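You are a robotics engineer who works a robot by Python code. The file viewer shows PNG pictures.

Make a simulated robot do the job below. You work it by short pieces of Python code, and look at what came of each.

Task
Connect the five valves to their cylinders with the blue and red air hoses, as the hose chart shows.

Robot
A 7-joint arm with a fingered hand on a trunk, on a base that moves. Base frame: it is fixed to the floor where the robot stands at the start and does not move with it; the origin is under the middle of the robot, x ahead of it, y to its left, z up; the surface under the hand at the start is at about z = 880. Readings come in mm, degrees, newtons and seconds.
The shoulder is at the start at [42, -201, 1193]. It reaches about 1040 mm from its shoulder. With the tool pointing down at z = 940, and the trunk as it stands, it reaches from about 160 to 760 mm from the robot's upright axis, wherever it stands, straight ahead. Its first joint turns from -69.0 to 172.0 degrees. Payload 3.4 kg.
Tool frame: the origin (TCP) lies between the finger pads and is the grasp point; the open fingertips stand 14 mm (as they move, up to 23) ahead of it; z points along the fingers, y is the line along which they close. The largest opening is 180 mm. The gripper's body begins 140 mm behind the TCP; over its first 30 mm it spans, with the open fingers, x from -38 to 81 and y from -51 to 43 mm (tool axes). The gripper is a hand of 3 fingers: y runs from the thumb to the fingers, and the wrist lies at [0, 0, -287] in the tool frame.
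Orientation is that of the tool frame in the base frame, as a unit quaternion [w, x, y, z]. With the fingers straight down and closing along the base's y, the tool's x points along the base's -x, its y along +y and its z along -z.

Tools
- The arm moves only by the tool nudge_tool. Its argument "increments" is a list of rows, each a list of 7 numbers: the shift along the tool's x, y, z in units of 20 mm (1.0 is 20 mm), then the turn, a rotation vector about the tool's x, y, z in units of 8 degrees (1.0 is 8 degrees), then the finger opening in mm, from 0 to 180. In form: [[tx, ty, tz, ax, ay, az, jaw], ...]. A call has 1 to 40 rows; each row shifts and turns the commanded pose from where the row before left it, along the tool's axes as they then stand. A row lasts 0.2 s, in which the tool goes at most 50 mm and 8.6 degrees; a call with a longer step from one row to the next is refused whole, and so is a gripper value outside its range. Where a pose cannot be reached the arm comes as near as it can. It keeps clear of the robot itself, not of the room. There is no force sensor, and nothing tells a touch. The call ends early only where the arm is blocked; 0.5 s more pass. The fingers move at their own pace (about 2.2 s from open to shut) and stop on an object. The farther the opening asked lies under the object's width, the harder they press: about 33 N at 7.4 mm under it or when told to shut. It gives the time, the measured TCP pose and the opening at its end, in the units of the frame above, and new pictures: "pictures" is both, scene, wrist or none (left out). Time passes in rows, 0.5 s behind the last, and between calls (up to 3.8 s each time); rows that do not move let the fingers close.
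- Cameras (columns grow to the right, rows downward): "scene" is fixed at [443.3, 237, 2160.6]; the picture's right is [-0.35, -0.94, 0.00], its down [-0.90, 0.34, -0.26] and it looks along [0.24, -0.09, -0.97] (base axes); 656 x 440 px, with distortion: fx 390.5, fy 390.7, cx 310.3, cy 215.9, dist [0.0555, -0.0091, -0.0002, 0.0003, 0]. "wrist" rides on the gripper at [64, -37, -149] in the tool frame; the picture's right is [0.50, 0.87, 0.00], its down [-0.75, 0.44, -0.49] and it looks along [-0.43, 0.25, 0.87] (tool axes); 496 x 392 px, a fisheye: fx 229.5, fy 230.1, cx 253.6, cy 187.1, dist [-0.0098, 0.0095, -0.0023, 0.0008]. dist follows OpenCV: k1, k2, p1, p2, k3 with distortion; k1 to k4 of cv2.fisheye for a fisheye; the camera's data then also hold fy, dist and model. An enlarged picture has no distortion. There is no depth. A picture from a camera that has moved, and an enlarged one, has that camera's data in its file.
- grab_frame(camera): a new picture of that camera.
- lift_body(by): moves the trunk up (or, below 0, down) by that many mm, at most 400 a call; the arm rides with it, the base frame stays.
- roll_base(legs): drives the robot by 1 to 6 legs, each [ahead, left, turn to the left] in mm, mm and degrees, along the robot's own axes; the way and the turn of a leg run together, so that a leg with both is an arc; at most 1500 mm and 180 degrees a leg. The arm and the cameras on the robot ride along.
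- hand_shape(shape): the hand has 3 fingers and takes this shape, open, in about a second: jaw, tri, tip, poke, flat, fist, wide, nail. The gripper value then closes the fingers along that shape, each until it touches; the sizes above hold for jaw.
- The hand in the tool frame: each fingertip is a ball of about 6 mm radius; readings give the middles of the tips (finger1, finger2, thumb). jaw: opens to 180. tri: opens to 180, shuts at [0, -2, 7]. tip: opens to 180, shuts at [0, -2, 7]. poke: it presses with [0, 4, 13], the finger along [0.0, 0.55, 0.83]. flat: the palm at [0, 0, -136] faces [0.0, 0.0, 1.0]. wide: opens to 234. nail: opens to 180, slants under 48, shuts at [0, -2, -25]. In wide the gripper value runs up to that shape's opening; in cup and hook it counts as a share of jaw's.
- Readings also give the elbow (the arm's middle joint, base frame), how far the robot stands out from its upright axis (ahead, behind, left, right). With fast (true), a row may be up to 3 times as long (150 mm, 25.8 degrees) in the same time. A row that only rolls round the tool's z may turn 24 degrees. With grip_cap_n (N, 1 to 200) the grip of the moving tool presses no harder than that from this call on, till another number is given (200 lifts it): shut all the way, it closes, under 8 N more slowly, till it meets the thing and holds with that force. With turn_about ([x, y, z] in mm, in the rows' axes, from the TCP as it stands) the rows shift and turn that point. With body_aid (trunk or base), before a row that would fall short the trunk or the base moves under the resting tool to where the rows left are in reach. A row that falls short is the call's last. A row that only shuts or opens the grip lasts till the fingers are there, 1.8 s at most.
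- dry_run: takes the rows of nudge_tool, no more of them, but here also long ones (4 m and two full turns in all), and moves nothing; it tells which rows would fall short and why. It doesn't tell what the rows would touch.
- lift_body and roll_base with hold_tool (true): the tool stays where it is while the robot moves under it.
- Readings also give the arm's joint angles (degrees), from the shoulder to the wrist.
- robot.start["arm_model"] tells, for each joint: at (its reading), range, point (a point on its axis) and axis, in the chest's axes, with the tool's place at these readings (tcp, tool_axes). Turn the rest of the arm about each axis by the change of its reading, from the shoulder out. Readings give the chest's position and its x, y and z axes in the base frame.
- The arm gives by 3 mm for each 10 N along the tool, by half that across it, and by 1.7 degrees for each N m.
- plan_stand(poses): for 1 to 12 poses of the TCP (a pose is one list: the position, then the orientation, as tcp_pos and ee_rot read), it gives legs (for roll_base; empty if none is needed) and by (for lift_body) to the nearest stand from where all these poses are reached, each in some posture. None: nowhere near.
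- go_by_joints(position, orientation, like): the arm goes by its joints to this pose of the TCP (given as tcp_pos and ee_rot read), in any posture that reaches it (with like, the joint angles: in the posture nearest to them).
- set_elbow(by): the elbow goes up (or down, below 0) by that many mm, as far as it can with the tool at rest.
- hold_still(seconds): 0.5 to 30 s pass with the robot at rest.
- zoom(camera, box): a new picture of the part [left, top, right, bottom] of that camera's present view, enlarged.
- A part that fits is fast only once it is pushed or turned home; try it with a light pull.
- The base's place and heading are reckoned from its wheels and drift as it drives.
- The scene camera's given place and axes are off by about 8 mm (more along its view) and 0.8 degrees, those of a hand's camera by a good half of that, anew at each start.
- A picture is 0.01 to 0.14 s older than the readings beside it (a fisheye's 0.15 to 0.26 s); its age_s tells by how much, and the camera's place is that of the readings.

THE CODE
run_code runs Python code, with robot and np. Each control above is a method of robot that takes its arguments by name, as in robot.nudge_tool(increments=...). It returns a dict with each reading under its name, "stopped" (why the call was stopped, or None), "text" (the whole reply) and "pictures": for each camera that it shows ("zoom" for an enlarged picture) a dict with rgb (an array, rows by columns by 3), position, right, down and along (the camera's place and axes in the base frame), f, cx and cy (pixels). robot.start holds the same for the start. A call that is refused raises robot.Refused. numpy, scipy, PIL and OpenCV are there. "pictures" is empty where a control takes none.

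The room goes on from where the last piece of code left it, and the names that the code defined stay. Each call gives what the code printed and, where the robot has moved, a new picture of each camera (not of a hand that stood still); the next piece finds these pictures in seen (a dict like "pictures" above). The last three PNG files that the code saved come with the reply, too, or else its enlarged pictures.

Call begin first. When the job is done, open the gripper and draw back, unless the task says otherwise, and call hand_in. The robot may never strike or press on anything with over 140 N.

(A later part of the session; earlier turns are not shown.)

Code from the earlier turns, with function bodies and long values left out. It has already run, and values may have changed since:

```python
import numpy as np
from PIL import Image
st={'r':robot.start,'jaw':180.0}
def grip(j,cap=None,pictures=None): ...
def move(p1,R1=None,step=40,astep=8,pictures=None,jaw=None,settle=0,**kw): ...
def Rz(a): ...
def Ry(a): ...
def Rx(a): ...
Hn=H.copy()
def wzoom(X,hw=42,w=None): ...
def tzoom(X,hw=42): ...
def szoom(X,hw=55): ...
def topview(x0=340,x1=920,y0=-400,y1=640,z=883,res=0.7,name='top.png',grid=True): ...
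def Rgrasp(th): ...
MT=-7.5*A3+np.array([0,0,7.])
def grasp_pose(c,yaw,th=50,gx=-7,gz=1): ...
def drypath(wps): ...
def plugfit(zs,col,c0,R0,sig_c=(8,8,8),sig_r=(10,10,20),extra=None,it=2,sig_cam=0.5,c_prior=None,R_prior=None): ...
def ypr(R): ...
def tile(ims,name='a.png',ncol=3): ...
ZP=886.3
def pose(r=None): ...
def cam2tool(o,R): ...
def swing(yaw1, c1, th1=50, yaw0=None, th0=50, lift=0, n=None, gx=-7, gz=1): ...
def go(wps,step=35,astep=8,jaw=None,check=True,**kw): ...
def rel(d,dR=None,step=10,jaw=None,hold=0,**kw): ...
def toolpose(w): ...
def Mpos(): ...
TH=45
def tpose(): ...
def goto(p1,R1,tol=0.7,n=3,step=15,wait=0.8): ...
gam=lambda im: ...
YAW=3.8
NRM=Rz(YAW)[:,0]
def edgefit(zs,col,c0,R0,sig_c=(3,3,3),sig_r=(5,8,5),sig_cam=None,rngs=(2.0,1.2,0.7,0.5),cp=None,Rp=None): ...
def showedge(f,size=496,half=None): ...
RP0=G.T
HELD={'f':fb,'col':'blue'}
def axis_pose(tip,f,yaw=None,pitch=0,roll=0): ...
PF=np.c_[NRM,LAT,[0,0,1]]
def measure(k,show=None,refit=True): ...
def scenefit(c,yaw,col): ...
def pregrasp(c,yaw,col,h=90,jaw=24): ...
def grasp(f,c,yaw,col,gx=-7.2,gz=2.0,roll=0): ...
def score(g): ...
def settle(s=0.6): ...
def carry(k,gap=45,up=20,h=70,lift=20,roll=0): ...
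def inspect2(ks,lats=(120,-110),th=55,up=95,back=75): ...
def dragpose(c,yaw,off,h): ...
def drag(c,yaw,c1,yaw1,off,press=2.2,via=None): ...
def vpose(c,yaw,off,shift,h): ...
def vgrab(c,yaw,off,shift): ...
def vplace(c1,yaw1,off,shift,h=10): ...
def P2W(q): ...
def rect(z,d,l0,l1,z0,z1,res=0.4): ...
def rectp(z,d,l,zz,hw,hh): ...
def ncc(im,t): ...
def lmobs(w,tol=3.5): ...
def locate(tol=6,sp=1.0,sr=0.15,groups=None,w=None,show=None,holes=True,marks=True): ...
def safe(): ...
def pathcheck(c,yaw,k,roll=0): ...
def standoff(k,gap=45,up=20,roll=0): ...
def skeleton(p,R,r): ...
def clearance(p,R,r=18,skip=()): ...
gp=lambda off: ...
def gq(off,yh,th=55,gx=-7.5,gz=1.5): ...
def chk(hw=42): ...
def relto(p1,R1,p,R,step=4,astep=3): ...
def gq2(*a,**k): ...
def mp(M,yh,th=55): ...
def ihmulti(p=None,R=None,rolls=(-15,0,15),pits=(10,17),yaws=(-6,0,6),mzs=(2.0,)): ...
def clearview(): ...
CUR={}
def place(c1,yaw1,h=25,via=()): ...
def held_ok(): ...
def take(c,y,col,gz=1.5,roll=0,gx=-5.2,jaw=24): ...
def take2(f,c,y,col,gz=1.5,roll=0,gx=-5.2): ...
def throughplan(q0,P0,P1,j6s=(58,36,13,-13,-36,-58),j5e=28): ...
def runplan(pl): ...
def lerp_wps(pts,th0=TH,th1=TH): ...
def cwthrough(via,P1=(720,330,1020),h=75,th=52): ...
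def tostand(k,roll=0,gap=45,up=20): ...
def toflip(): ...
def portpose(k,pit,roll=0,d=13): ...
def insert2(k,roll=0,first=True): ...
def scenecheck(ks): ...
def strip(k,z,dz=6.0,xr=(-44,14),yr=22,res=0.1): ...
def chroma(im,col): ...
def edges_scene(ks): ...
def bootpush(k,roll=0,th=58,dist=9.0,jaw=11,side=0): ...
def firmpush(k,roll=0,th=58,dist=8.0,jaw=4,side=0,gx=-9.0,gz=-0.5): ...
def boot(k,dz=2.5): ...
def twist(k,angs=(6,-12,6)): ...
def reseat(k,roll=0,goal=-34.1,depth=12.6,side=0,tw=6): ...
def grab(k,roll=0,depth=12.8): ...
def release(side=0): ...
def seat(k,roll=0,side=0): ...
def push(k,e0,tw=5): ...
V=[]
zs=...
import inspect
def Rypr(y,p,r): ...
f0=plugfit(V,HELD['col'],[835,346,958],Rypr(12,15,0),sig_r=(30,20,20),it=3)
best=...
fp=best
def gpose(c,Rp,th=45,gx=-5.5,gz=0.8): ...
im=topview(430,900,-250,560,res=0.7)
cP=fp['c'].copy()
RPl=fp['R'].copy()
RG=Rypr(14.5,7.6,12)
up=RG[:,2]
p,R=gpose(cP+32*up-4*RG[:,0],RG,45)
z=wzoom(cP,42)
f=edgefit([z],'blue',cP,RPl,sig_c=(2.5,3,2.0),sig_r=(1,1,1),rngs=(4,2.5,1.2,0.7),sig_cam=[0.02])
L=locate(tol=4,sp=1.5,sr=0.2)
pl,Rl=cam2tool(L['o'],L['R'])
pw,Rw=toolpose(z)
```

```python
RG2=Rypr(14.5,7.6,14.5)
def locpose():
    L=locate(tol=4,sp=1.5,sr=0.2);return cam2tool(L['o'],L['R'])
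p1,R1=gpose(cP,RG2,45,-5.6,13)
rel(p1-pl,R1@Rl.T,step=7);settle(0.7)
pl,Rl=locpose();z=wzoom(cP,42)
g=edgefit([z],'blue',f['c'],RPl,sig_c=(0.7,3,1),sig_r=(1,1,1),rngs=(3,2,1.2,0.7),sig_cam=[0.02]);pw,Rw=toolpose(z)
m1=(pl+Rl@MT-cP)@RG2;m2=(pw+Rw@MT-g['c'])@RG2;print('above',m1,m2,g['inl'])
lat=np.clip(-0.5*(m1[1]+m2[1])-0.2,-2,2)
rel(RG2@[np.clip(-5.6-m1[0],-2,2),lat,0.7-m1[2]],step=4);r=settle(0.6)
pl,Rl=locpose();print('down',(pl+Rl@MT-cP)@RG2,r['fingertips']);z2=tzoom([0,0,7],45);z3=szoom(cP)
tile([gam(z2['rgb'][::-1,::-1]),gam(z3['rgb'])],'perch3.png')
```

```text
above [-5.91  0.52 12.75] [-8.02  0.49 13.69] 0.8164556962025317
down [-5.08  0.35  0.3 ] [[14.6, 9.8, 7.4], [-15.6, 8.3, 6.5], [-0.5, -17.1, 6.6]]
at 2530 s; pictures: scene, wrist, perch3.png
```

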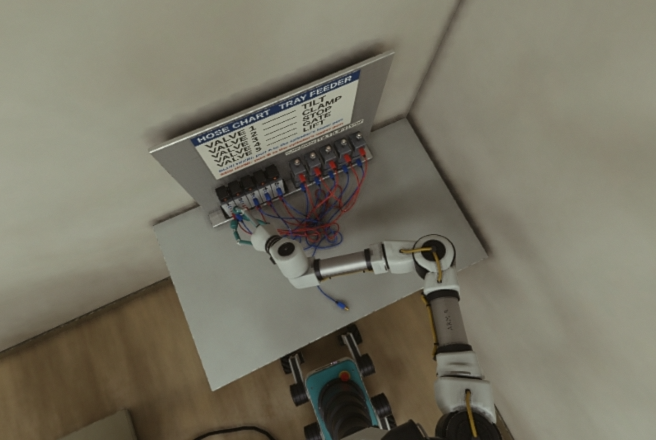

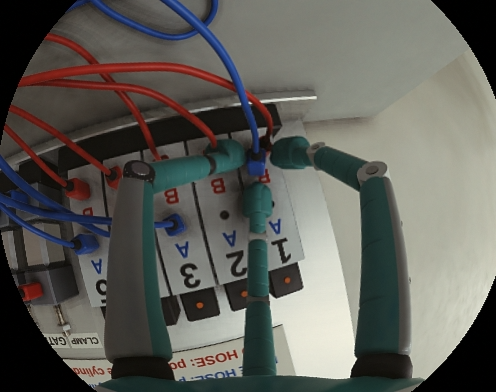

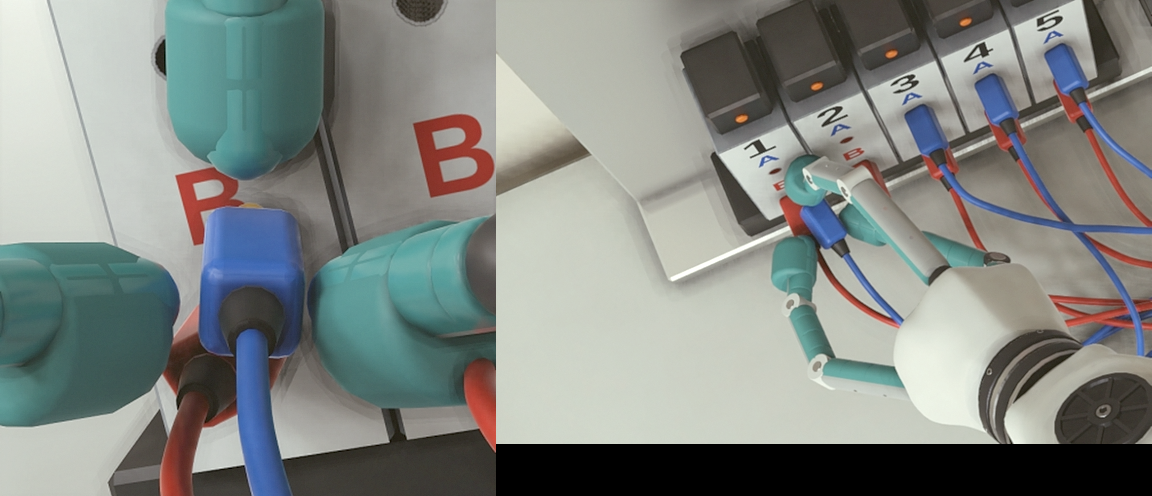

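```python
rel(RG2@[0,-0.8,0.2],step=3);settle(0.5)
grip(11,cap=40);r=settle(0.5);print(r['grip_width'],r['fingertips'])
rel(RG2@[-4,0,7],step=3);rel(RG2@[-14,0,7],step=5);r=settle(0.6);print('held',r['grip_width'],r['fingertips'],held_ok())
R0=RP0@Ry(12);HELD.update(col='blue',gx=-6.3,f=dict(c=MT-R0@np.array([-6.3,-0.8,1.5]),R=R0),hist=[])
g=ihmulti(rolls=(0,),pits=(5,14),yaws=(0,))
tile(showedge(g)+[gam(szoom(cP)['rgb'])],'perch4.png')
```

```text
15.4 [[9.6, 7.6, 5.5], [-4.6, 2.1, 3.9], [0.2, -10.0, 4.7]]
held 15.3 [[11.8, 5.8, 5.9], [-3.8, 3.0, 3.9], [0.0, -11.4, 6.1]] True
multi 22 lat -0.5 {'M_in_plug': array([-6.39, -0.2 ,  0.68]), 'ypr': array([ -0.88, -20.97,   7.36]), 'tip': array([ 30.01,  -0.17, -12.2 ]), 'inl': 0.83, 'sd': array([0.26, 0.31, 0.35, 3.4 , 1.04, 0.91]), 'n': [{'body': 8, 'base': 17, 'hose': 17}]}
at 2536 s; pictures: scene, wrist, perch4.png
```

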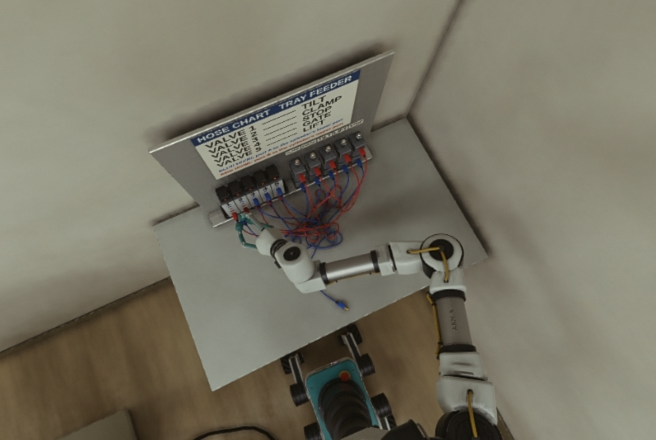

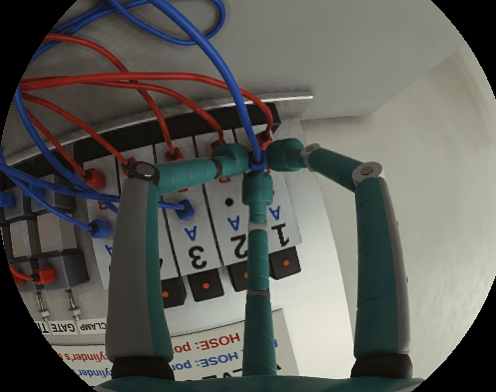

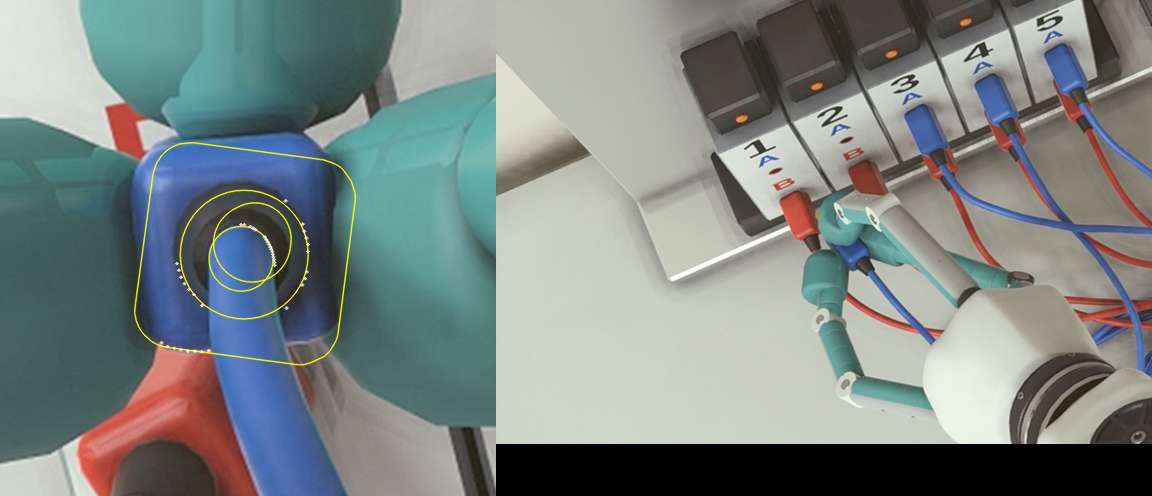

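```python
wps=[grasp_pose([785,345,965],18,45,-6,2),grasp_pose([765,375,945],35,45,-6,2),grasp_pose([750,420,925],55,45,-6,2),grasp_pose([742,460,915],68,45,-6,2),grasp_pose([738,500,912],75,45,-6,2)]
print(drypath(wps+[grasp_pose([735,475,ZP],72,45,-6,2)]))
go(wps,step=14,astep=5);st['yaw']=75;r=settle(0.6);print(r['fingertips'],held_ok(),r['joint angles'])
z2=tzoom([0,0,7],45)
go([grasp_pose([735,478,ZP+14],72,45,-6,2)],step=10);st['yaw']=72;settle(0.6)
a,b=Mpos();z=0.6*a[2]+0.4*b[2];rel([0,0,ZP+4.5-z],step=5);settle(0.5);grip(26,cap=40);settle(0.5);rel([0,0,15],step=5);rel([0,0,45],step=15);settle(0.5)
go(swing(20,[740,500,1070],th1=45,th0=45,yaw0=72));st['yaw']=20;settle(0.6)
im=topview(560,900,50,600,res=0.6,name='top8.png')
tile([gam(z2['rgb'][::-1,::-1])],'h8.png')
```

```text
every row is in reach
[[10.7, 6.0, 5.9], [-3.7, 1.2, 4.2], [0.0, -11.4, 6.1]] True [105.9, -3.1, -145.1, 85.9, 73.8, 8.1, -20.3]
at 2556 s; pictures: scene, wrist, top8.png, h8.png
```

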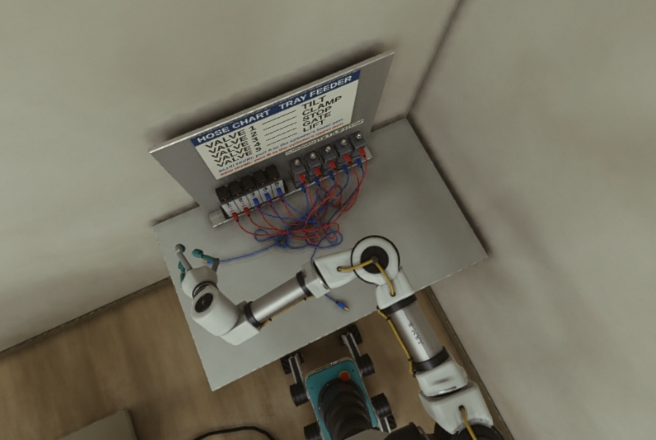

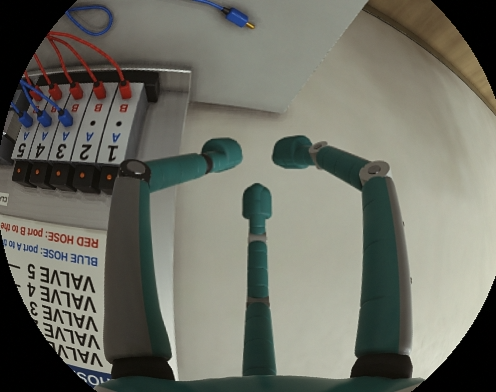

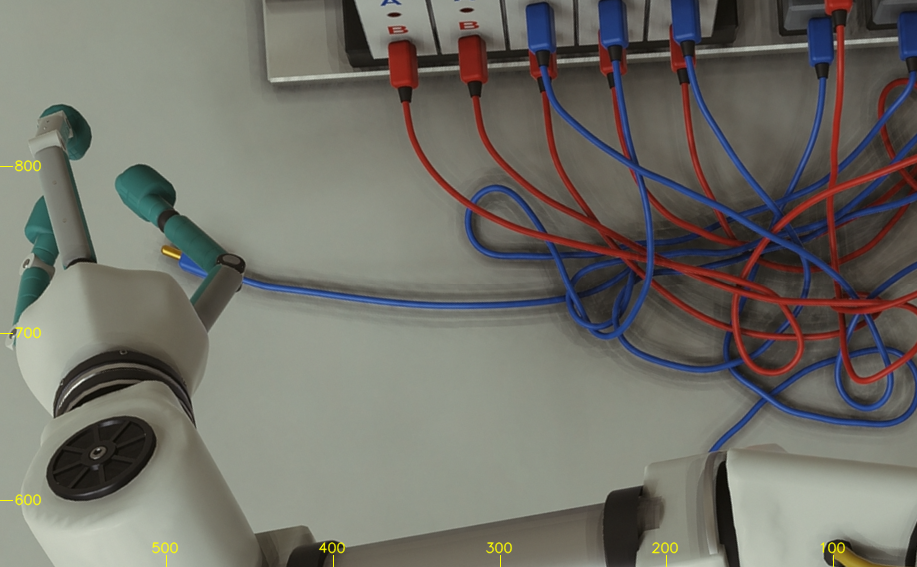

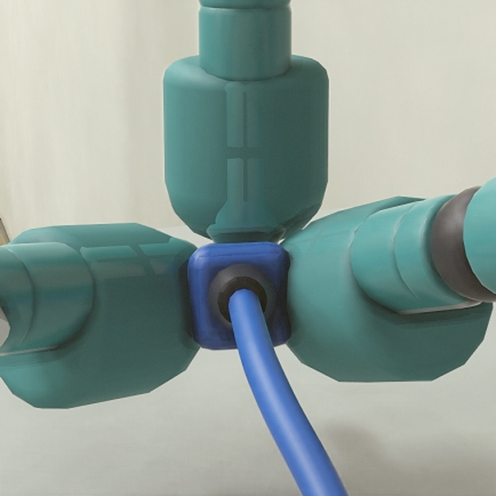

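```python
go([grasp_pose([790,430,1120],YAW,50)],step=25);st['yaw']=YAW;settle(0.6)
im=topview(650,810,130,340,res=0.22,name='knot8.png')
```

```text
at 2558 s; pictures: scene, wrist, knot8.png
```

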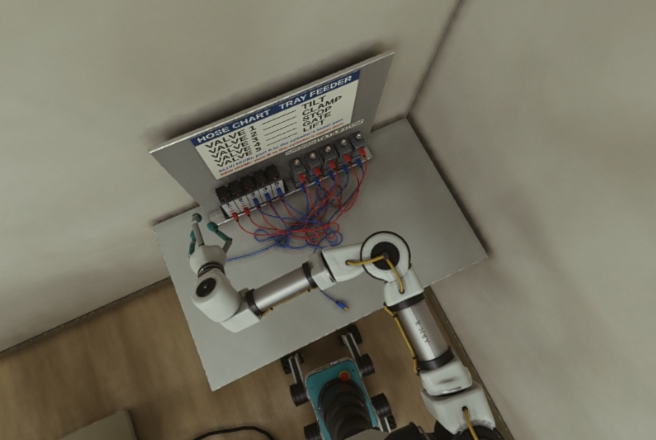

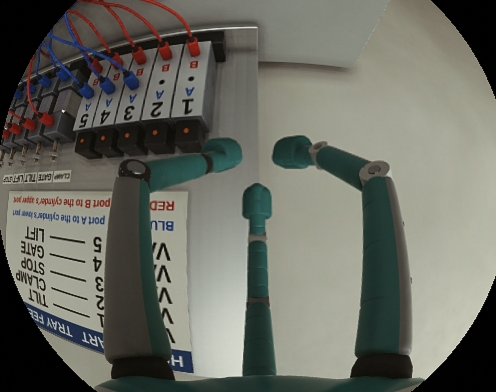

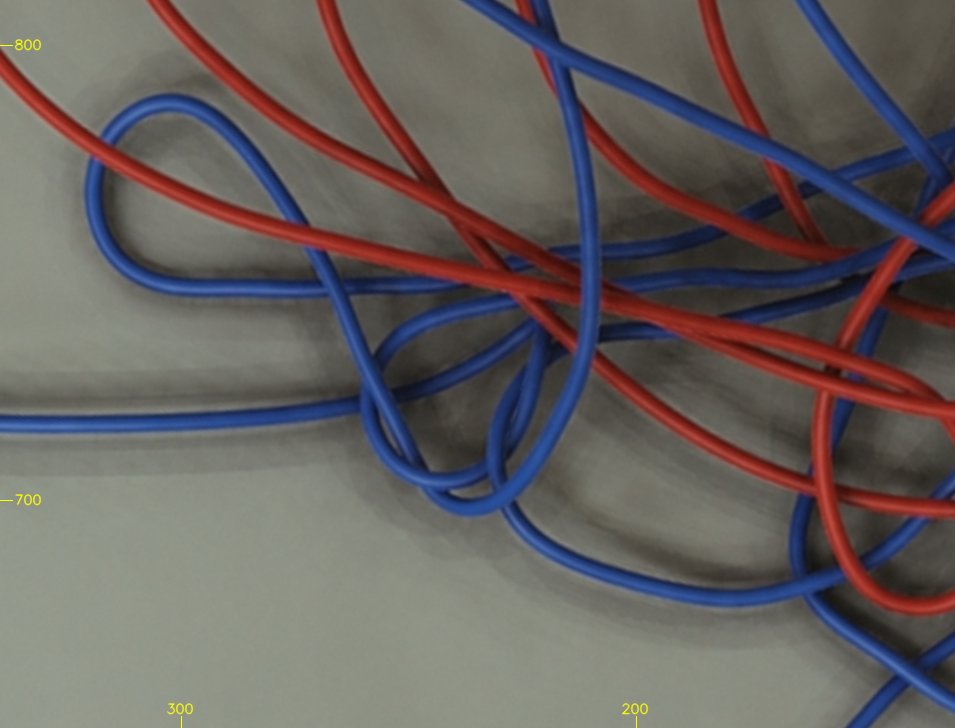

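```python
go(swing(10,[715,240,1010],th1=30,th0=50,yaw0=YAW),step=25);st['yaw']=10;settle(0.6)
z=wzoom(np.array([725,232,890.]),60)
tile([gam(z['rgb'][::-1,::-1])],'knot9.png')
c,y,g=scenefit([740,478],72,'blue');CUR['b7']=(c,y) if isinstance(CUR.get('b9'),tuple) else c
print(CUR.get('b9'))
```

```text
scene fit [741.19 479.16 886.3 ] 68.4 0.7 161
(array([459.82, 135.49, 886.3 ]), np.float64(-142.39067246996797))
at 2562 s; pictures: scene, wrist, knot9.png
```

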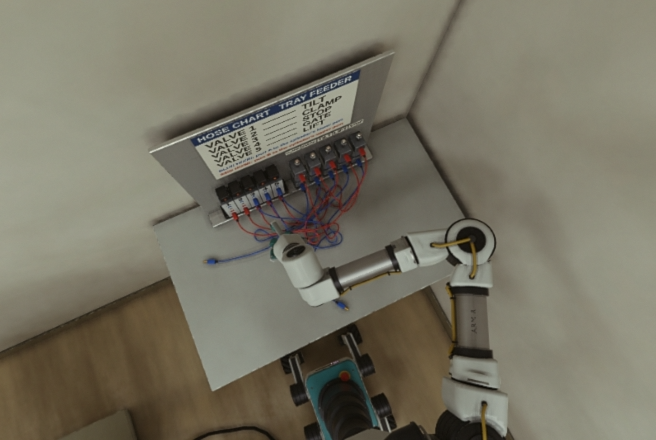

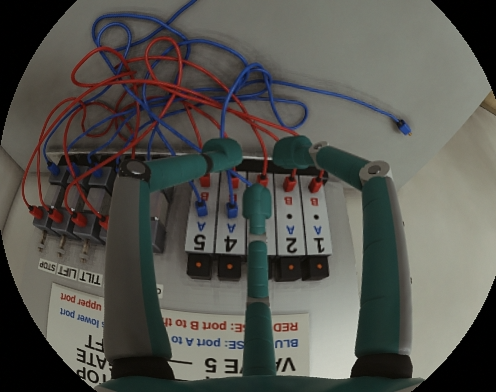

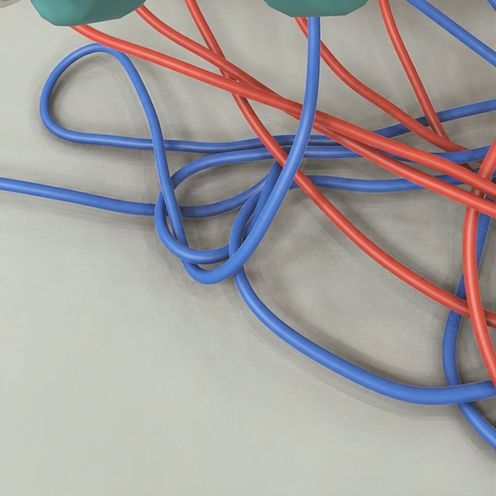

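```python
c,y=CUR['b7']
f=pregrasp(c,y,'blue');assert f['inl']>0.45
ims=grasp(f,c,y,'blue',gz=0.6,gx=-5.2);HELD['gx']=-6.0
assert held_ok()
z1=tzoom([0,0,7],45)
def stand2(k,roll=-15,gap=20,up=0,pit=17):
    return axis_pose(Hn[k]-gap*NRM+[0,0,up],dict(c=MT-RP0@Ry(pit)@np.array([-6.3,-0.7,1.2]),R=RP0@Ry(pit)),roll=roll)
wps=[grasp_pose([745,455,925],60,45,-6,2),grasp_pose([755,415,955],42,48,-6,2),grasp_pose([772,375,980],22,54,-6,2),stand2(0,gap=35),stand2(0,gap=16)]
go(wps,step=16,astep=6);st['yaw']=YAW;r=settle(0.8);print(r['fingertips'],r['joint angles'],held_ok())
g=ihmulti(rolls=(0,),pits=(12,19),yaws=(-3,3))
p,R,f,e,a=measure(0)
tile([ims[0],gam(z1['rgb'][::-1,::-1])]+showedge(f),'in0a.png',4)
```

```text
wrist fit [ 1.27  1.   -0.61] [0.01 0.21 0.02] 0.8 [{'body': 104, 'pin': 12, 'base': 22, 'hose': 28}] [88.2, 13.4, -115.9, 91.3, 63.9, -20.8, -30.9]
above: M [-5.13  0.56 14.27] z 14.0 0.76
down 2.0653416488273706 2.1464632684444496 [[14.8, 9.4, 7.3], [-14.9, 9.6, 6.9], [0.2, -17.4, 6.6]]
held 16.7 [[11.6, 6.7, 7.0], [2.5, 2.0, 0.7], [-0.3, -10.7, 5.3]]
{'M_in_plug': array([-8.74, -1.22,  4.13]), 'ypr': array([ -0.15, -18.72,  -2.27]), 'tip': array([ 31.57,   0.97, -15.1 ]), 'inl': 0.74, 'sd': array([0.22, 0.22, 0.32, 2.76, 0.6 , 0.76]), 'n': [{'body': 6, 'base': 29, 'hose': 30}]}
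[[10.2, 5.6, 6.7], [-9.6, 5.5, 6.7], [-0.3, -12.3, 6.7]] [71.6, 8.6, -102.7, 94.9, 5.9, -88.4, 26.8] False
multi 4 lat 0.4 {'M_in_plug': array([-5.92,  0.85,  3.29]), 'ypr': array([ -2.86, -10.64,  -0.34]), 'tip': array([30.68, -2.41, -9.12]), 'inl': 0.86, 'sd': array([0.68, 0.91, 0.59, 7.32, 5.5 , 2.95]), 'n': [{'body': 7}]}
  tip [-16.14   0.71   4.29] y/p [ 3.46 11.75] | nh (1, 4) rms 0.24 d [ 1.43 -1.11  0.92] | inhand [-0.   -5.24  1.72] M [-6.89  0.87  3.68] inl 0.82 [[8], [7, 7]] pin 7
at 2580 s; pictures: scene, wrist, in0a.png
```

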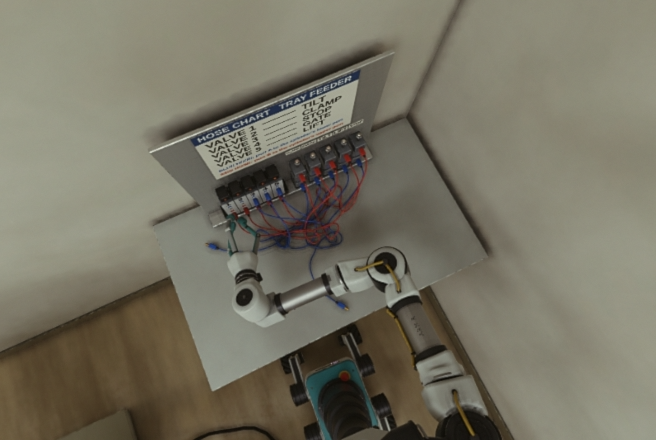

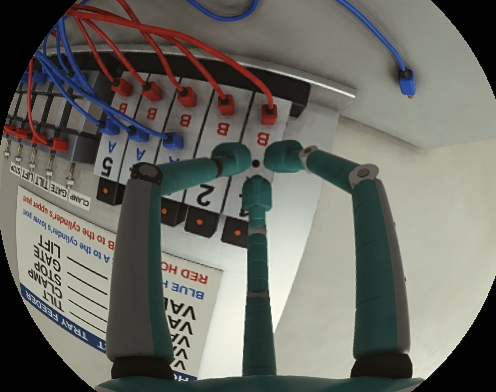

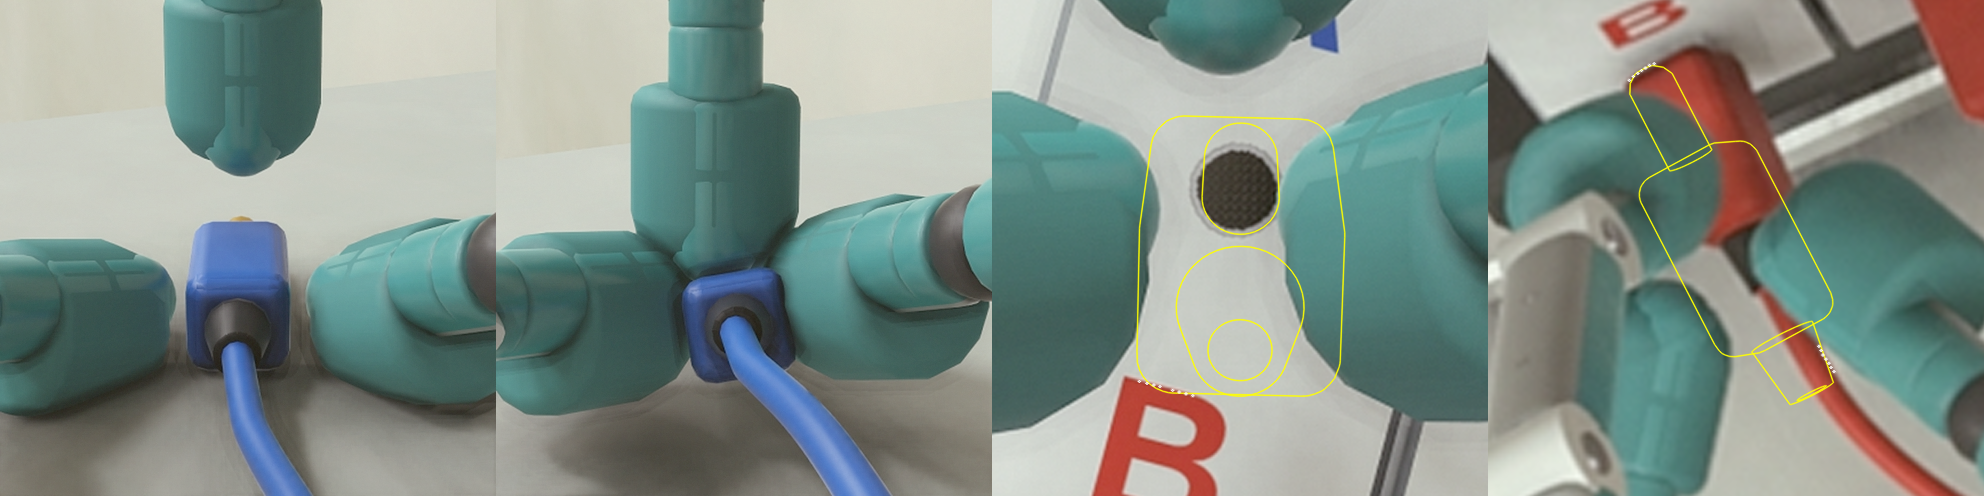

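```python
grip(24,cap=40);rel(-50*NRM+[0,0,30],step=15)
go(swing(10,[715,240,1030],th1=40,th0=55,yaw0=YAW),step=25);st['yaw']=10;settle(0.6)
im=topview(640,900,200,600,res=0.45,name='top9.png')
c,y,g=scenefit([775,460],45,'blue')
```

```text
scene fit [788.04 460.25 886.3 ] 47.7 0.82 147
at 2585 s; pictures: scene, wrist, top9.png
```

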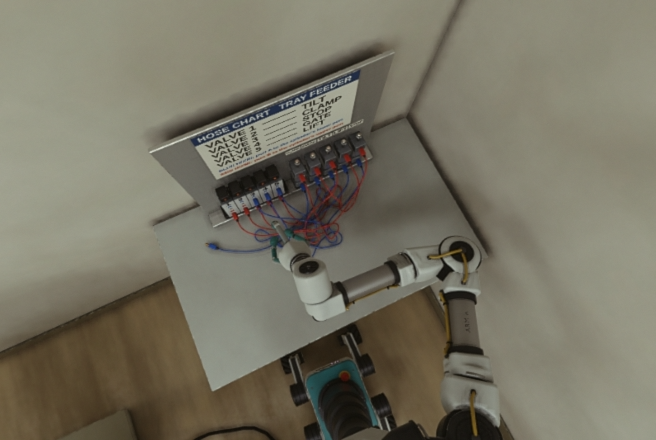

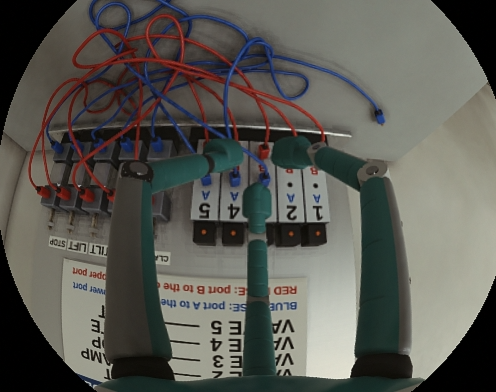

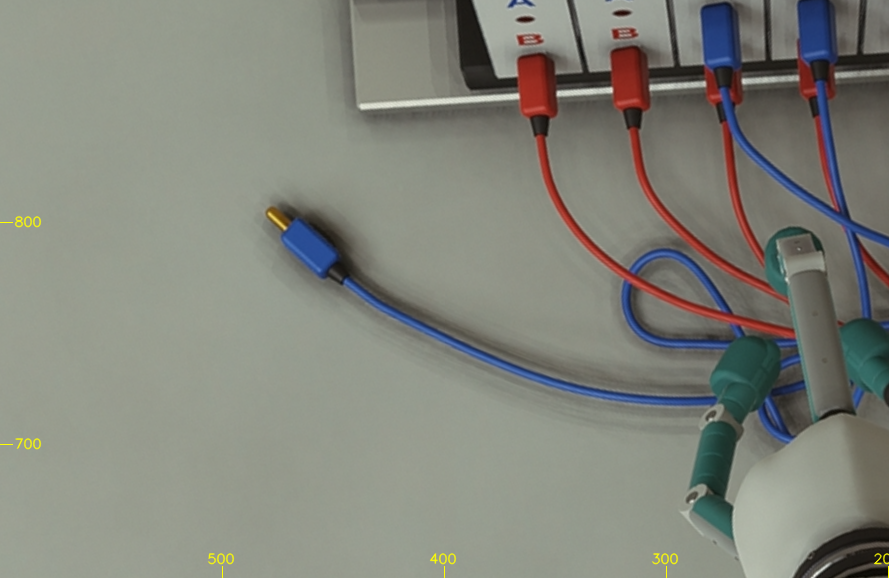

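```python
def down3(f,c,yaw,col,gx=-5.2,gz=0.4):
    e=(f['c']-c)@Rz(yaw);cg=c+Rz(yaw)@[0.5*e[0]+0.5*1.8,e[1],0]
    p,R=toolpose(f['zs'][0]);p2,_,_=tpose();p[2]=p2[2]
    p1,R1=grasp_pose(cg+[0,0,12],yaw,TH,gx,gz)
    rel(p1-p,R1@R.T,step=8);settle(0.7)
    z=wzoom(c,42);g=edgefit([z],col,f['c'],Rz(yaw),sig_c=(0.7,3,1),sig_r=(0.5,0.5,1),rngs=(3,2,1.2,0.7),sig_cam=[0.02])
    p,R=toolpose(z);m=(p+R@MT-g['c'])@Rz(yaw);zz=0.6*(p+R@MT)[2]+0.4*(pose()[0]+R@MT)[2]-c[2];zz=0.5*zz+0.25*m[2]+0.25*(12+gz)
    print('above: M',m,'z',round(zz,1),round(g['inl'],2))
    lat=np.clip(-m[1]-0.3,-2,2) if g['inl']>0.7 else 0
    rel(Rz(yaw)@[0,lat,0]+[0,0,gz+0.8-zz],step=4);r=settle(0.6)
    return check3(g,yaw,col,c)
def check3(g,yaw,col,c):
    z=wzoom(c,42);h=edgefit([z],col,g['c'],Rz(yaw),sig_c=(0.7,3,2),sig_r=(2,0.5,1),rngs=(3,2,1.2,0.7),sig_cam=[0.02])
    p,R=toolpose(z);m=(p+R@MT-h['c'])@Rz(yaw)
    print('down: M',m,'Mpos z',Mpos()[0][2]-c[2],Mpos()[1][2]-c[2],'ypr plug',ypr(Rz(yaw).T@h['R']),'hand',ypr(Rz(yaw).T@R@Rgrasp(TH).T),round(h['inl'],2),st['r']['fingertips'])
    return h,m
CUR['b7']=(c,y)
f=pregrasp(c,y,'blue');assert f['inl']>0.45
h,m=down3(f,c,y,'blue')
z2=tzoom([0,0,7],45)
tile(showedge(h)+[gam(z2['rgb'][::-1,::-1])],'dn1.png')
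```

```text
wrist fit [-0.14  1.03 -0.66] [-0.02  0.06  0.13] 0.84 [{'body': 104, 'pin': 13, 'base': 27, 'hose': 29}] [68.8, 13.9, -91.0, 90.1, 39.2, -47.3, -16.8]
above: M [-5.29  1.16 12.36] z 12.0 0.79
down: M [-5.   -0.3   3.28] Mpos z 2.7102666516726686 2.047476507445822 ypr plug [0.06 0.02 0.13] hand [ 0.18 -0.02 -0.13] 0.82 [[16.7, 9.4, 8.8], [-15.9, 9.9, 6.7], [0.1, -17.8, 6.2]]
at 2595 s; pictures: scene, wrist, dn1.png
```

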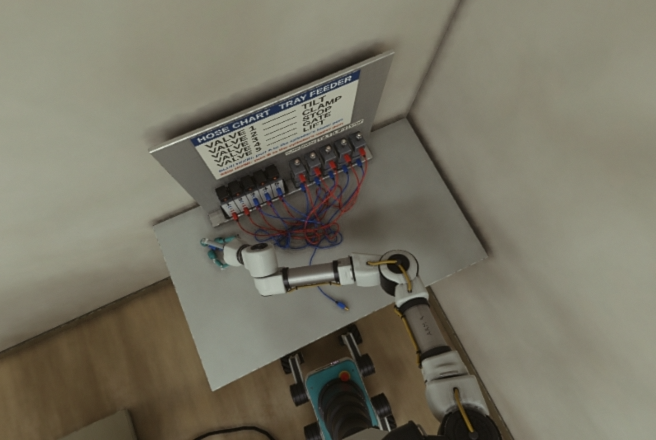

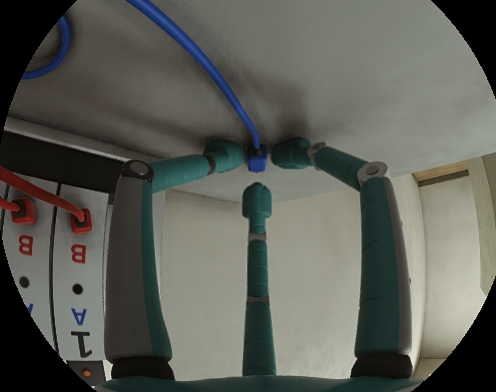

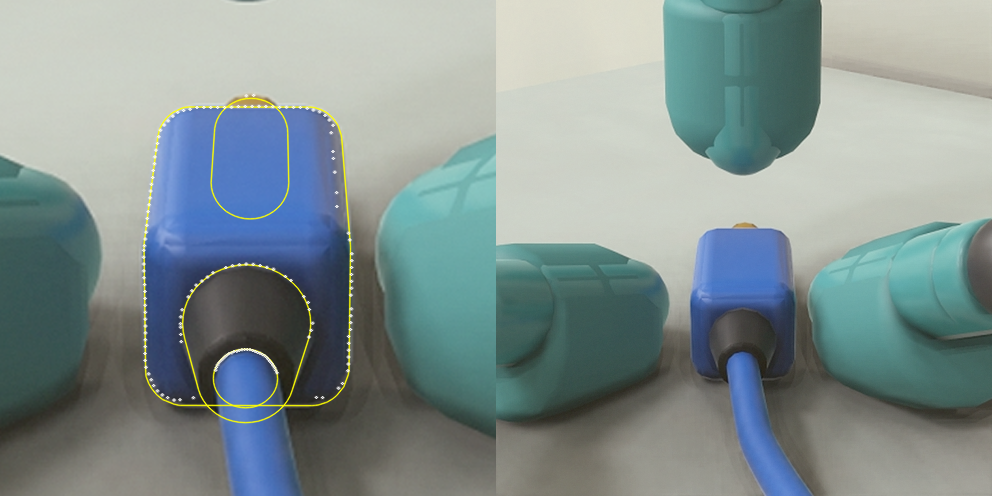

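```python
grip(19,cap=40);rel([0,0,-2.0],step=2);r=settle(0.5);print(r['fingertips'])
grip(11,cap=40);r=settle(0.5);print(r['fingertips'])
rel([0,0,13],step=4);r=settle(0.6);print('held',r['grip_width'],r['fingertips'])
R0=RP0@Ry(14);HELD.update(col='blue',gx=-6.3,f=dict(c=MT-R0@np.array([-6.3,-0.8,2]),R=R0),hist=[])
g=ihmulti(rolls=(0,),pits=(10,18),yaws=(-3,3))
z1=tzoom([0,0,7],45)
tile(showedge(g)+[gam(z1['rgb'][::-1,::-1])],'dn2.png')
```

```text
[[11.9, 6.4, 7.2], [-10.2, 5.8, 6.9], [-0.6, -13.9, 7.4]]
[[8.1, 8.0, 5.4], [-4.0, 3.4, 4.1], [-0.1, -10.9, 5.5]]
held 15.8 [[10.1, 5.4, 5.8], [-2.9, 2.9, 4.4], [0.1, -12.1, 5.3]]
multi 44 lat 0.4 {'M_in_plug': array([-6.62, -0.17,  1.97]), 'ypr': array([ -2.53, -15.28,  -6.49]), 'tip': array([ 30.91,  -1.42, -10.5 ]), 'inl': 0.84, 'sd': array([0.16, 0.17, 0.3 , 1.26, 0.42, 0.58]), 'n': [{'body': 17, 'base': 32, 'hose': 30}]}
at 2601 s; pictures: scene, wrist, dn2.png
```

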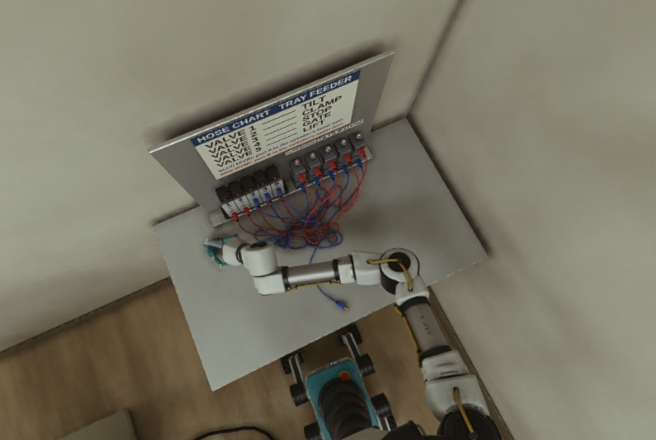

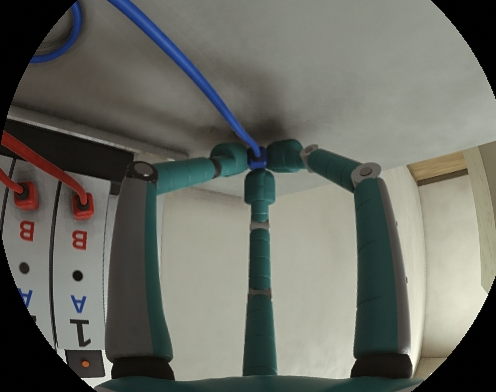

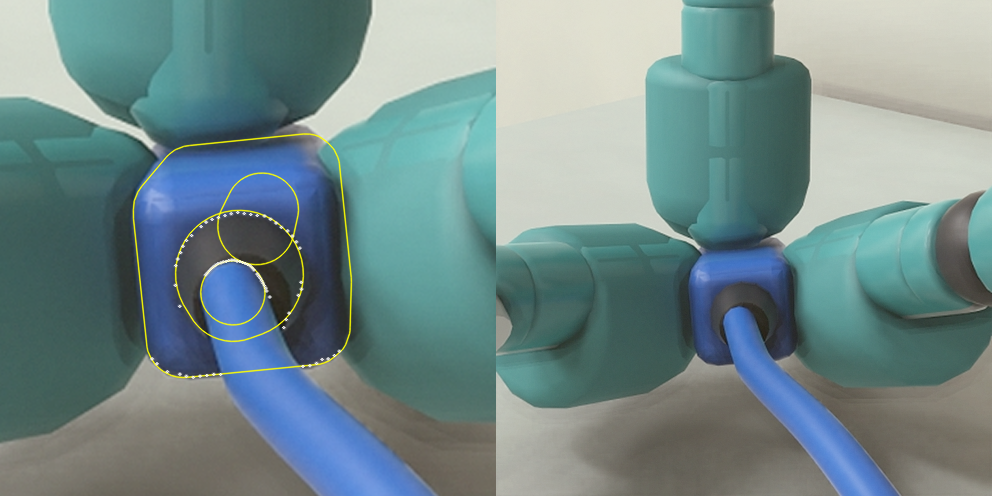

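```python
rel([0,0,-10],step=4);settle(0.5);grip(25,cap=40);settle(0.5);rel([0,0,12],step=5);rel([0,0,22],step=10)
TH=33
go([grasp_pose(c+[0,0,35],y,TH)],step=10,astep=5);settle(0.6)
z=wzoom(c,42)
f=plugfit([z],'blue',c,Rz(y),sig_c=(4,6,0.3),sig_r=(0.5,0.5,10),sig_cam=0.02)
print(f['c']-c,ypr(f['R']),f['inl'])
f=edgefit([z],'blue',f['c'],Rz(ypr(f['R'])[0]),sig_c=(2.0,3,0.3),sig_r=(0.5,0.5,3),rngs=(4,2.5,1.2,0.7),sig_cam=[0.02])
print((f['c']-c)@Rz(y),ypr(f['R']),f['inl'],st['r']['joint angles'])
tile(showedge(f),'dn3.png')
```

```text
[-1.82  0.89 -0.14] [44.96 -0.09  0.16] 0.7525773195876289
[-0.73  1.95 -0.68] [45.12  0.44  0.85] 0.8695652173913043 [76.5, 7.6, -92.3, 82.6, 58.0, -56.0, -25.1]
at 2609 s; pictures: scene, wrist, dn3.png
```

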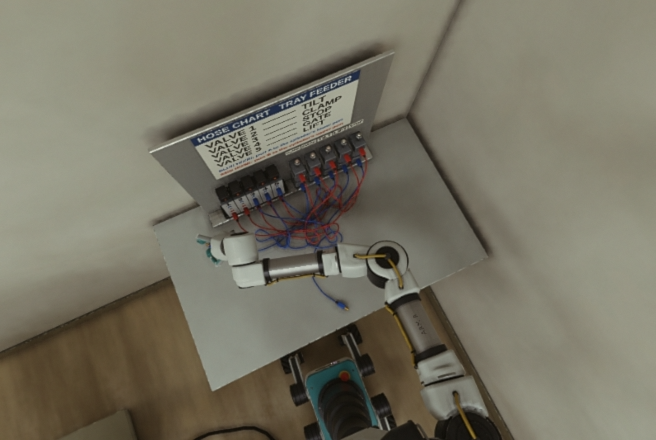

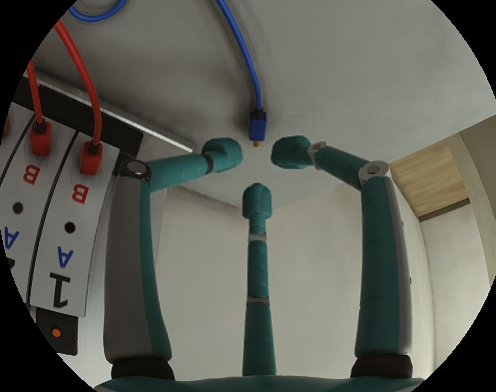

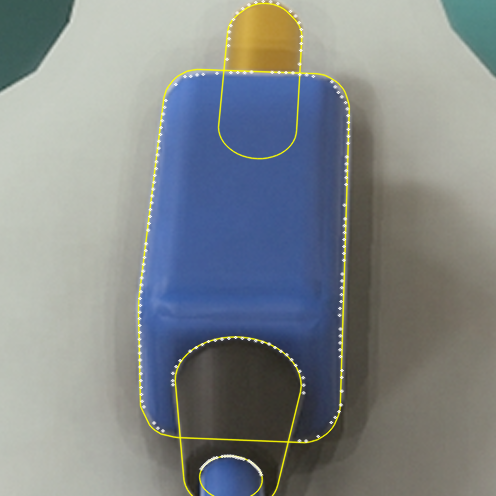

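```python
y=45.1;c=np.r_[f['c'][:2],ZP]-Rz(y)@[1.0,0,0]
h,m=down3(f,c,y,'blue',gx=-5.6,gz=0.0)
z2=tzoom([0,0,7],45)
tile(showedge(h)+[gam(z2['rgb'][::-1,::-1])],'dn4.png')
```

```text
above: M [-6.12  0.07 13.87] z 13.0 0.8
down: M [-7.62 -0.78  4.7 ] Mpos z 3.337188067737088 3.7443331914502096 ypr plug [-0.21  0.76 -0.73] hand [ 0.09 -0.04 -0.29] 0.88 [[15.8, 8.3, 7.2], [-16.2, 8.7, 7.0], [0.0, -18.0, 7.3]]
at 2613 s; pictures: scene, wrist, dn4.png
```

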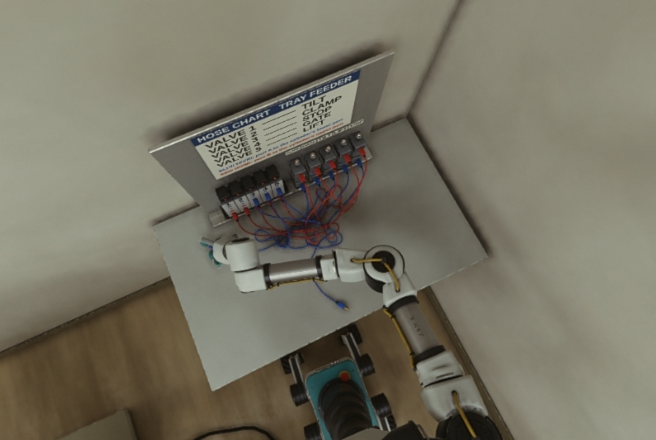

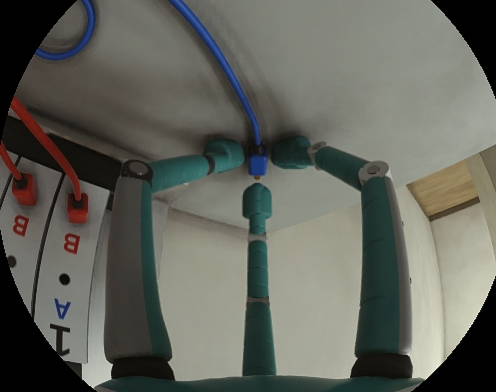

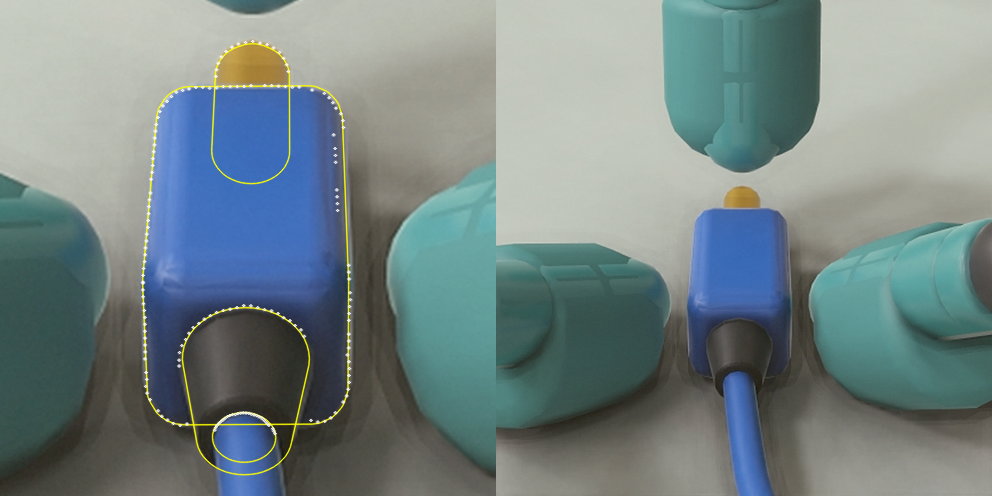

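```python
grip(20,cap=40);r=settle(0.5);print(r['fingertips'],Mpos()[1][2]-ZP)
rel(Rz(y)@[1.2,0.4,-1.5],step=2);r=settle(0.5);print(r['fingertips'],Mpos()[0][2]-ZP,Mpos()[1][2]-ZP)
rel([0,0,-1.5],step=2);r=settle(0.5);print(r['fingertips'],Mpos()[0][2]-ZP,Mpos()[1][2]-ZP)
h,m=check3(h,y,'blue',c)
z2=tzoom([0,0,7],45)
tile(showedge(h)+[gam(z2['rgb'][::-1,::-1])],'dn5.png')
```

```text
[[12.1, 7.5, 6.2], [-14.5, 8.4, 6.5], [-0.5, -14.1, 6.0]] 0.8381239447970756
[[10.2, 5.7, 5.2], [-8.2, 5.5, 5.3], [-0.1, -13.4, 5.7]] 0.9482816621372194 0.5381239447970074
[[11.5, 7.4, 6.1], [-10.9, 6.1, 4.7], [-0.1, -13.4, 5.7]] -0.4865276468705133 0.3268806795836099
down: M [-6.43 -1.01  2.05] Mpos z -0.4865276468705133 0.3268806795836099 ypr plug [ 0.6  -0.26 -0.36] hand [-0.24  0.31 -0.11] 0.69 [[11.5, 7.4, 6.1], [-10.9, 6.1, 4.7], [-0.1, -13.4, 5.7]]
at 2617 s; pictures: scene, wrist, dn5.png
```

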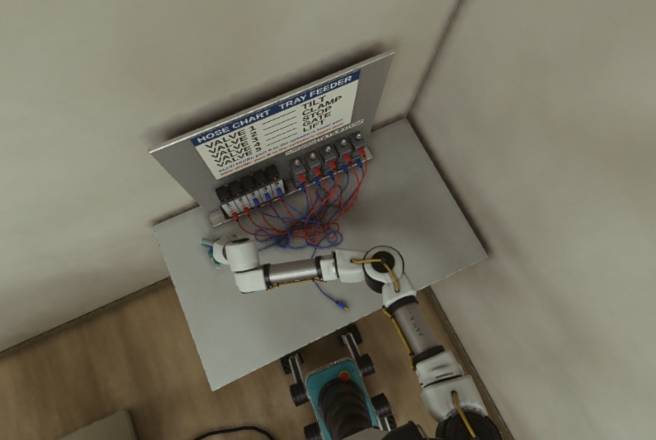

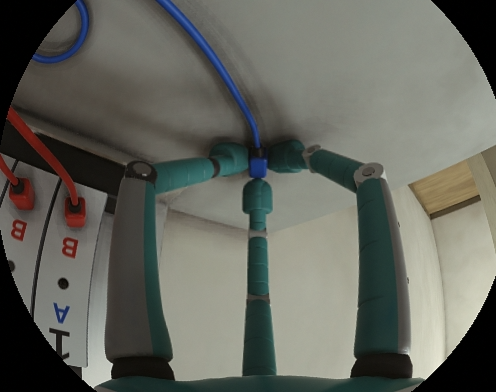

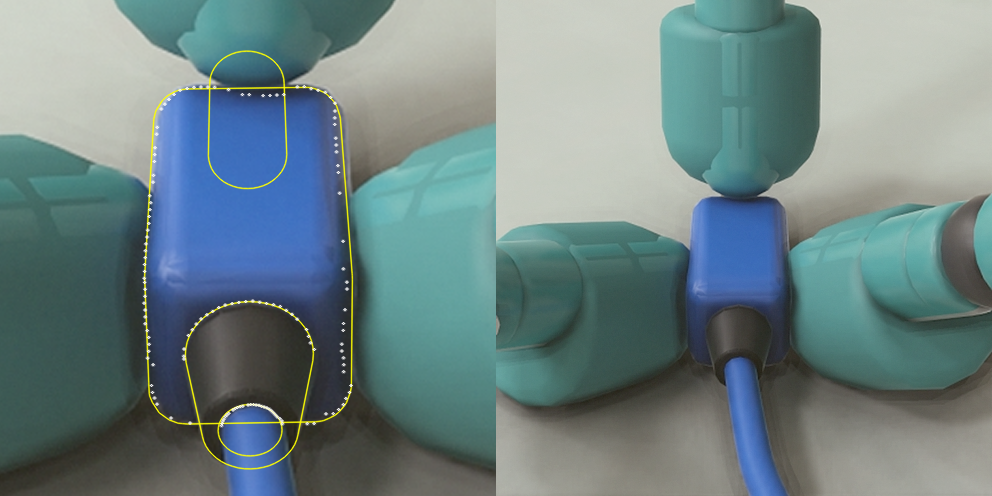

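```python
grip(11,cap=40);r=settle(0.5);print(r['fingertips'])
rel([0,0,6],step=3)
TH=45
rel([0,0,10],Rz(y)@Ry(-12)@Rz(-y),step=4,astep=4) if 'astep' in inspect.signature(move).parameters else rel([0,0,10],Rz(y)@Ry(-12)@Rz(-y),step=4)
r=settle(0.6);print('held',r['grip_width'],r['fingertips'],ypr(Rz(y).T@pose()[1]@Rgrasp(45).T))
HELD.update(col='blue',gx=-6.3,hist=[])
g=ihmulti(rolls=(0,),pits=(12,20),yaws=(-3,3),mzs=(1.0,))
z1=tzoom([0,0,7],45)
tile(showedge(g)+[gam(z1['rgb'][::-1,::-1])],'dn6.png')
```

```text
[[7.5, 8.1, 5.0], [-6.9, 4.9, 3.2], [-0.1, -10.6, 3.6]]
held 18.3 [[9.6, 6.8, 5.2], [-5.8, 3.7, 4.9], [0.1, -11.0, 5.2]] [-0.19  0.24 -0.22]
multi 22 lat -0.6 {'M_in_plug': array([-6.62, -0.22,  3.75]), 'ypr': array([  2.39, -17.23,   5.08]), 'tip': array([ 30.01,   1.8 , -13.21]), 'inl': 0.74, 'sd': array([0.42, 0.46, 0.41, 2.21, 2.24, 2.23]), 'n': [{'body': 9, 'base': 25}]}
at 2622 s; pictures: scene, wrist, dn6.png
```

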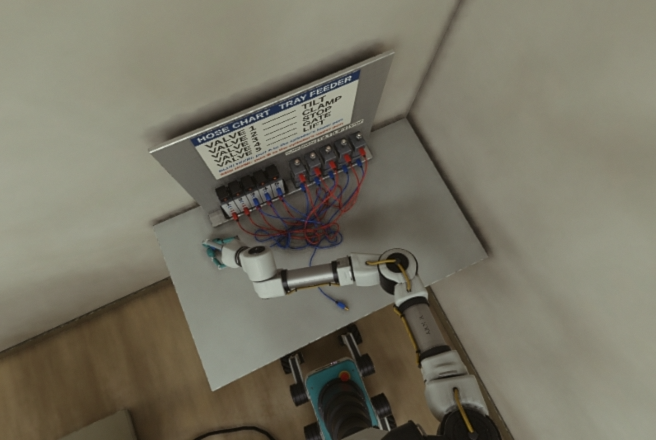

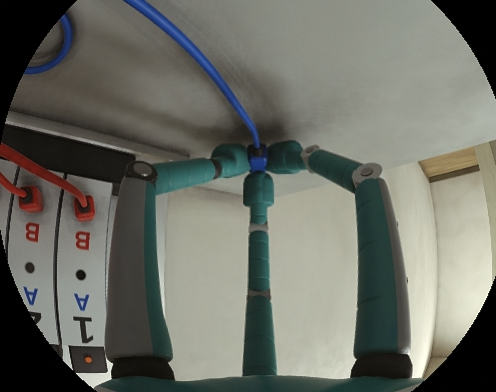

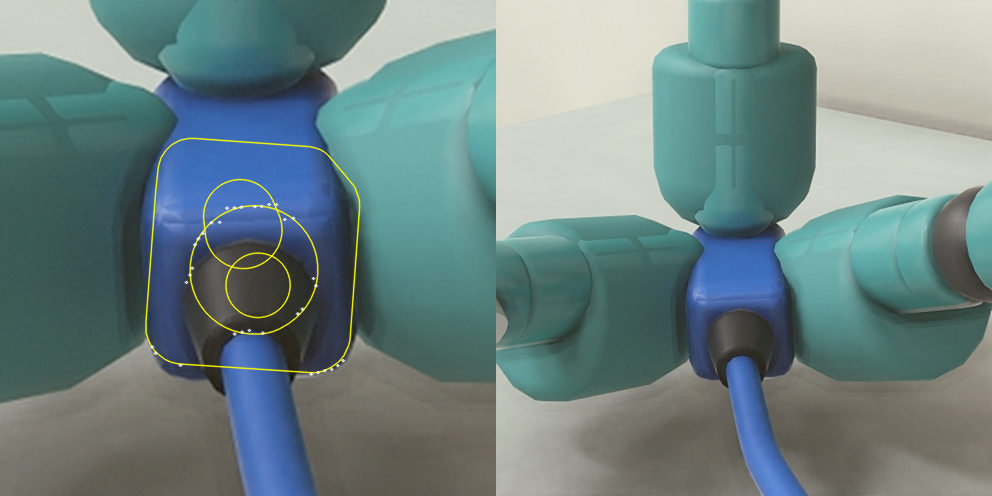

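```python
rel([0,0,-11],step=4);settle(0.5);grip(25,cap=40);settle(0.5);rel([0,0,12],step=5);rel([0,0,22],step=10)
TH=45
def refit(c,y,col='blue'):
    go([grasp_pose(c+[0,0,35],y,TH)],step=10,astep=5,jaw=24);settle(0.6)
    z=wzoom(c,42)
    f=plugfit([z],col,c,Rz(y),sig_c=(4,6,0.3),sig_r=(0.5,0.5,10),sig_cam=0.02)
    f=edgefit([z],col,f['c'],Rz(ypr(f['R'])[0]),sig_c=(2.0,3,0.3),sig_r=(0.5,0.5,3),rngs=(4,2.5,1.2,0.7),sig_cam=[0.02])
    y1=ypr(f['R'])[0];y1=y+(y1-y+180)%360-180
    print('refit',(f['c']-c)@Rz(y),ypr(f['R']),f['inl'])
    return f,np.r_[f['c'][:2],ZP]-Rz(y1)@[1.0,0,0],y1
f,c,y=refit(c,y)
h,m=down3(f,c,y,'blue',gx=-5.0,gz=0.4)
z2=tzoom([0,0,7],45)
tile(showedge(f)+showedge(h)+[gam(z2['rgb'][::-1,::-1])],'dn7.png')
```

```text
refit [  6.47 -17.81   0.14] [70.78 -0.04 -0.03] 0.5555555555555556
above: M [-1.22  5.78 12.12] z 13.3 0.56
down: M [ 0.51  4.29 12.25] Mpos z 14.874181234356797 14.24417977264693 ypr plug [-0.07 -0.05 -1.12] hand [-0.37  0.83 -0.94] 0.4 [[15.1, 8.8, 6.8], [-15.4, 9.1, 6.2], [-0.6, -15.1, 5.6]]
at 2633 s; pictures: scene, wrist, dn7.png
```

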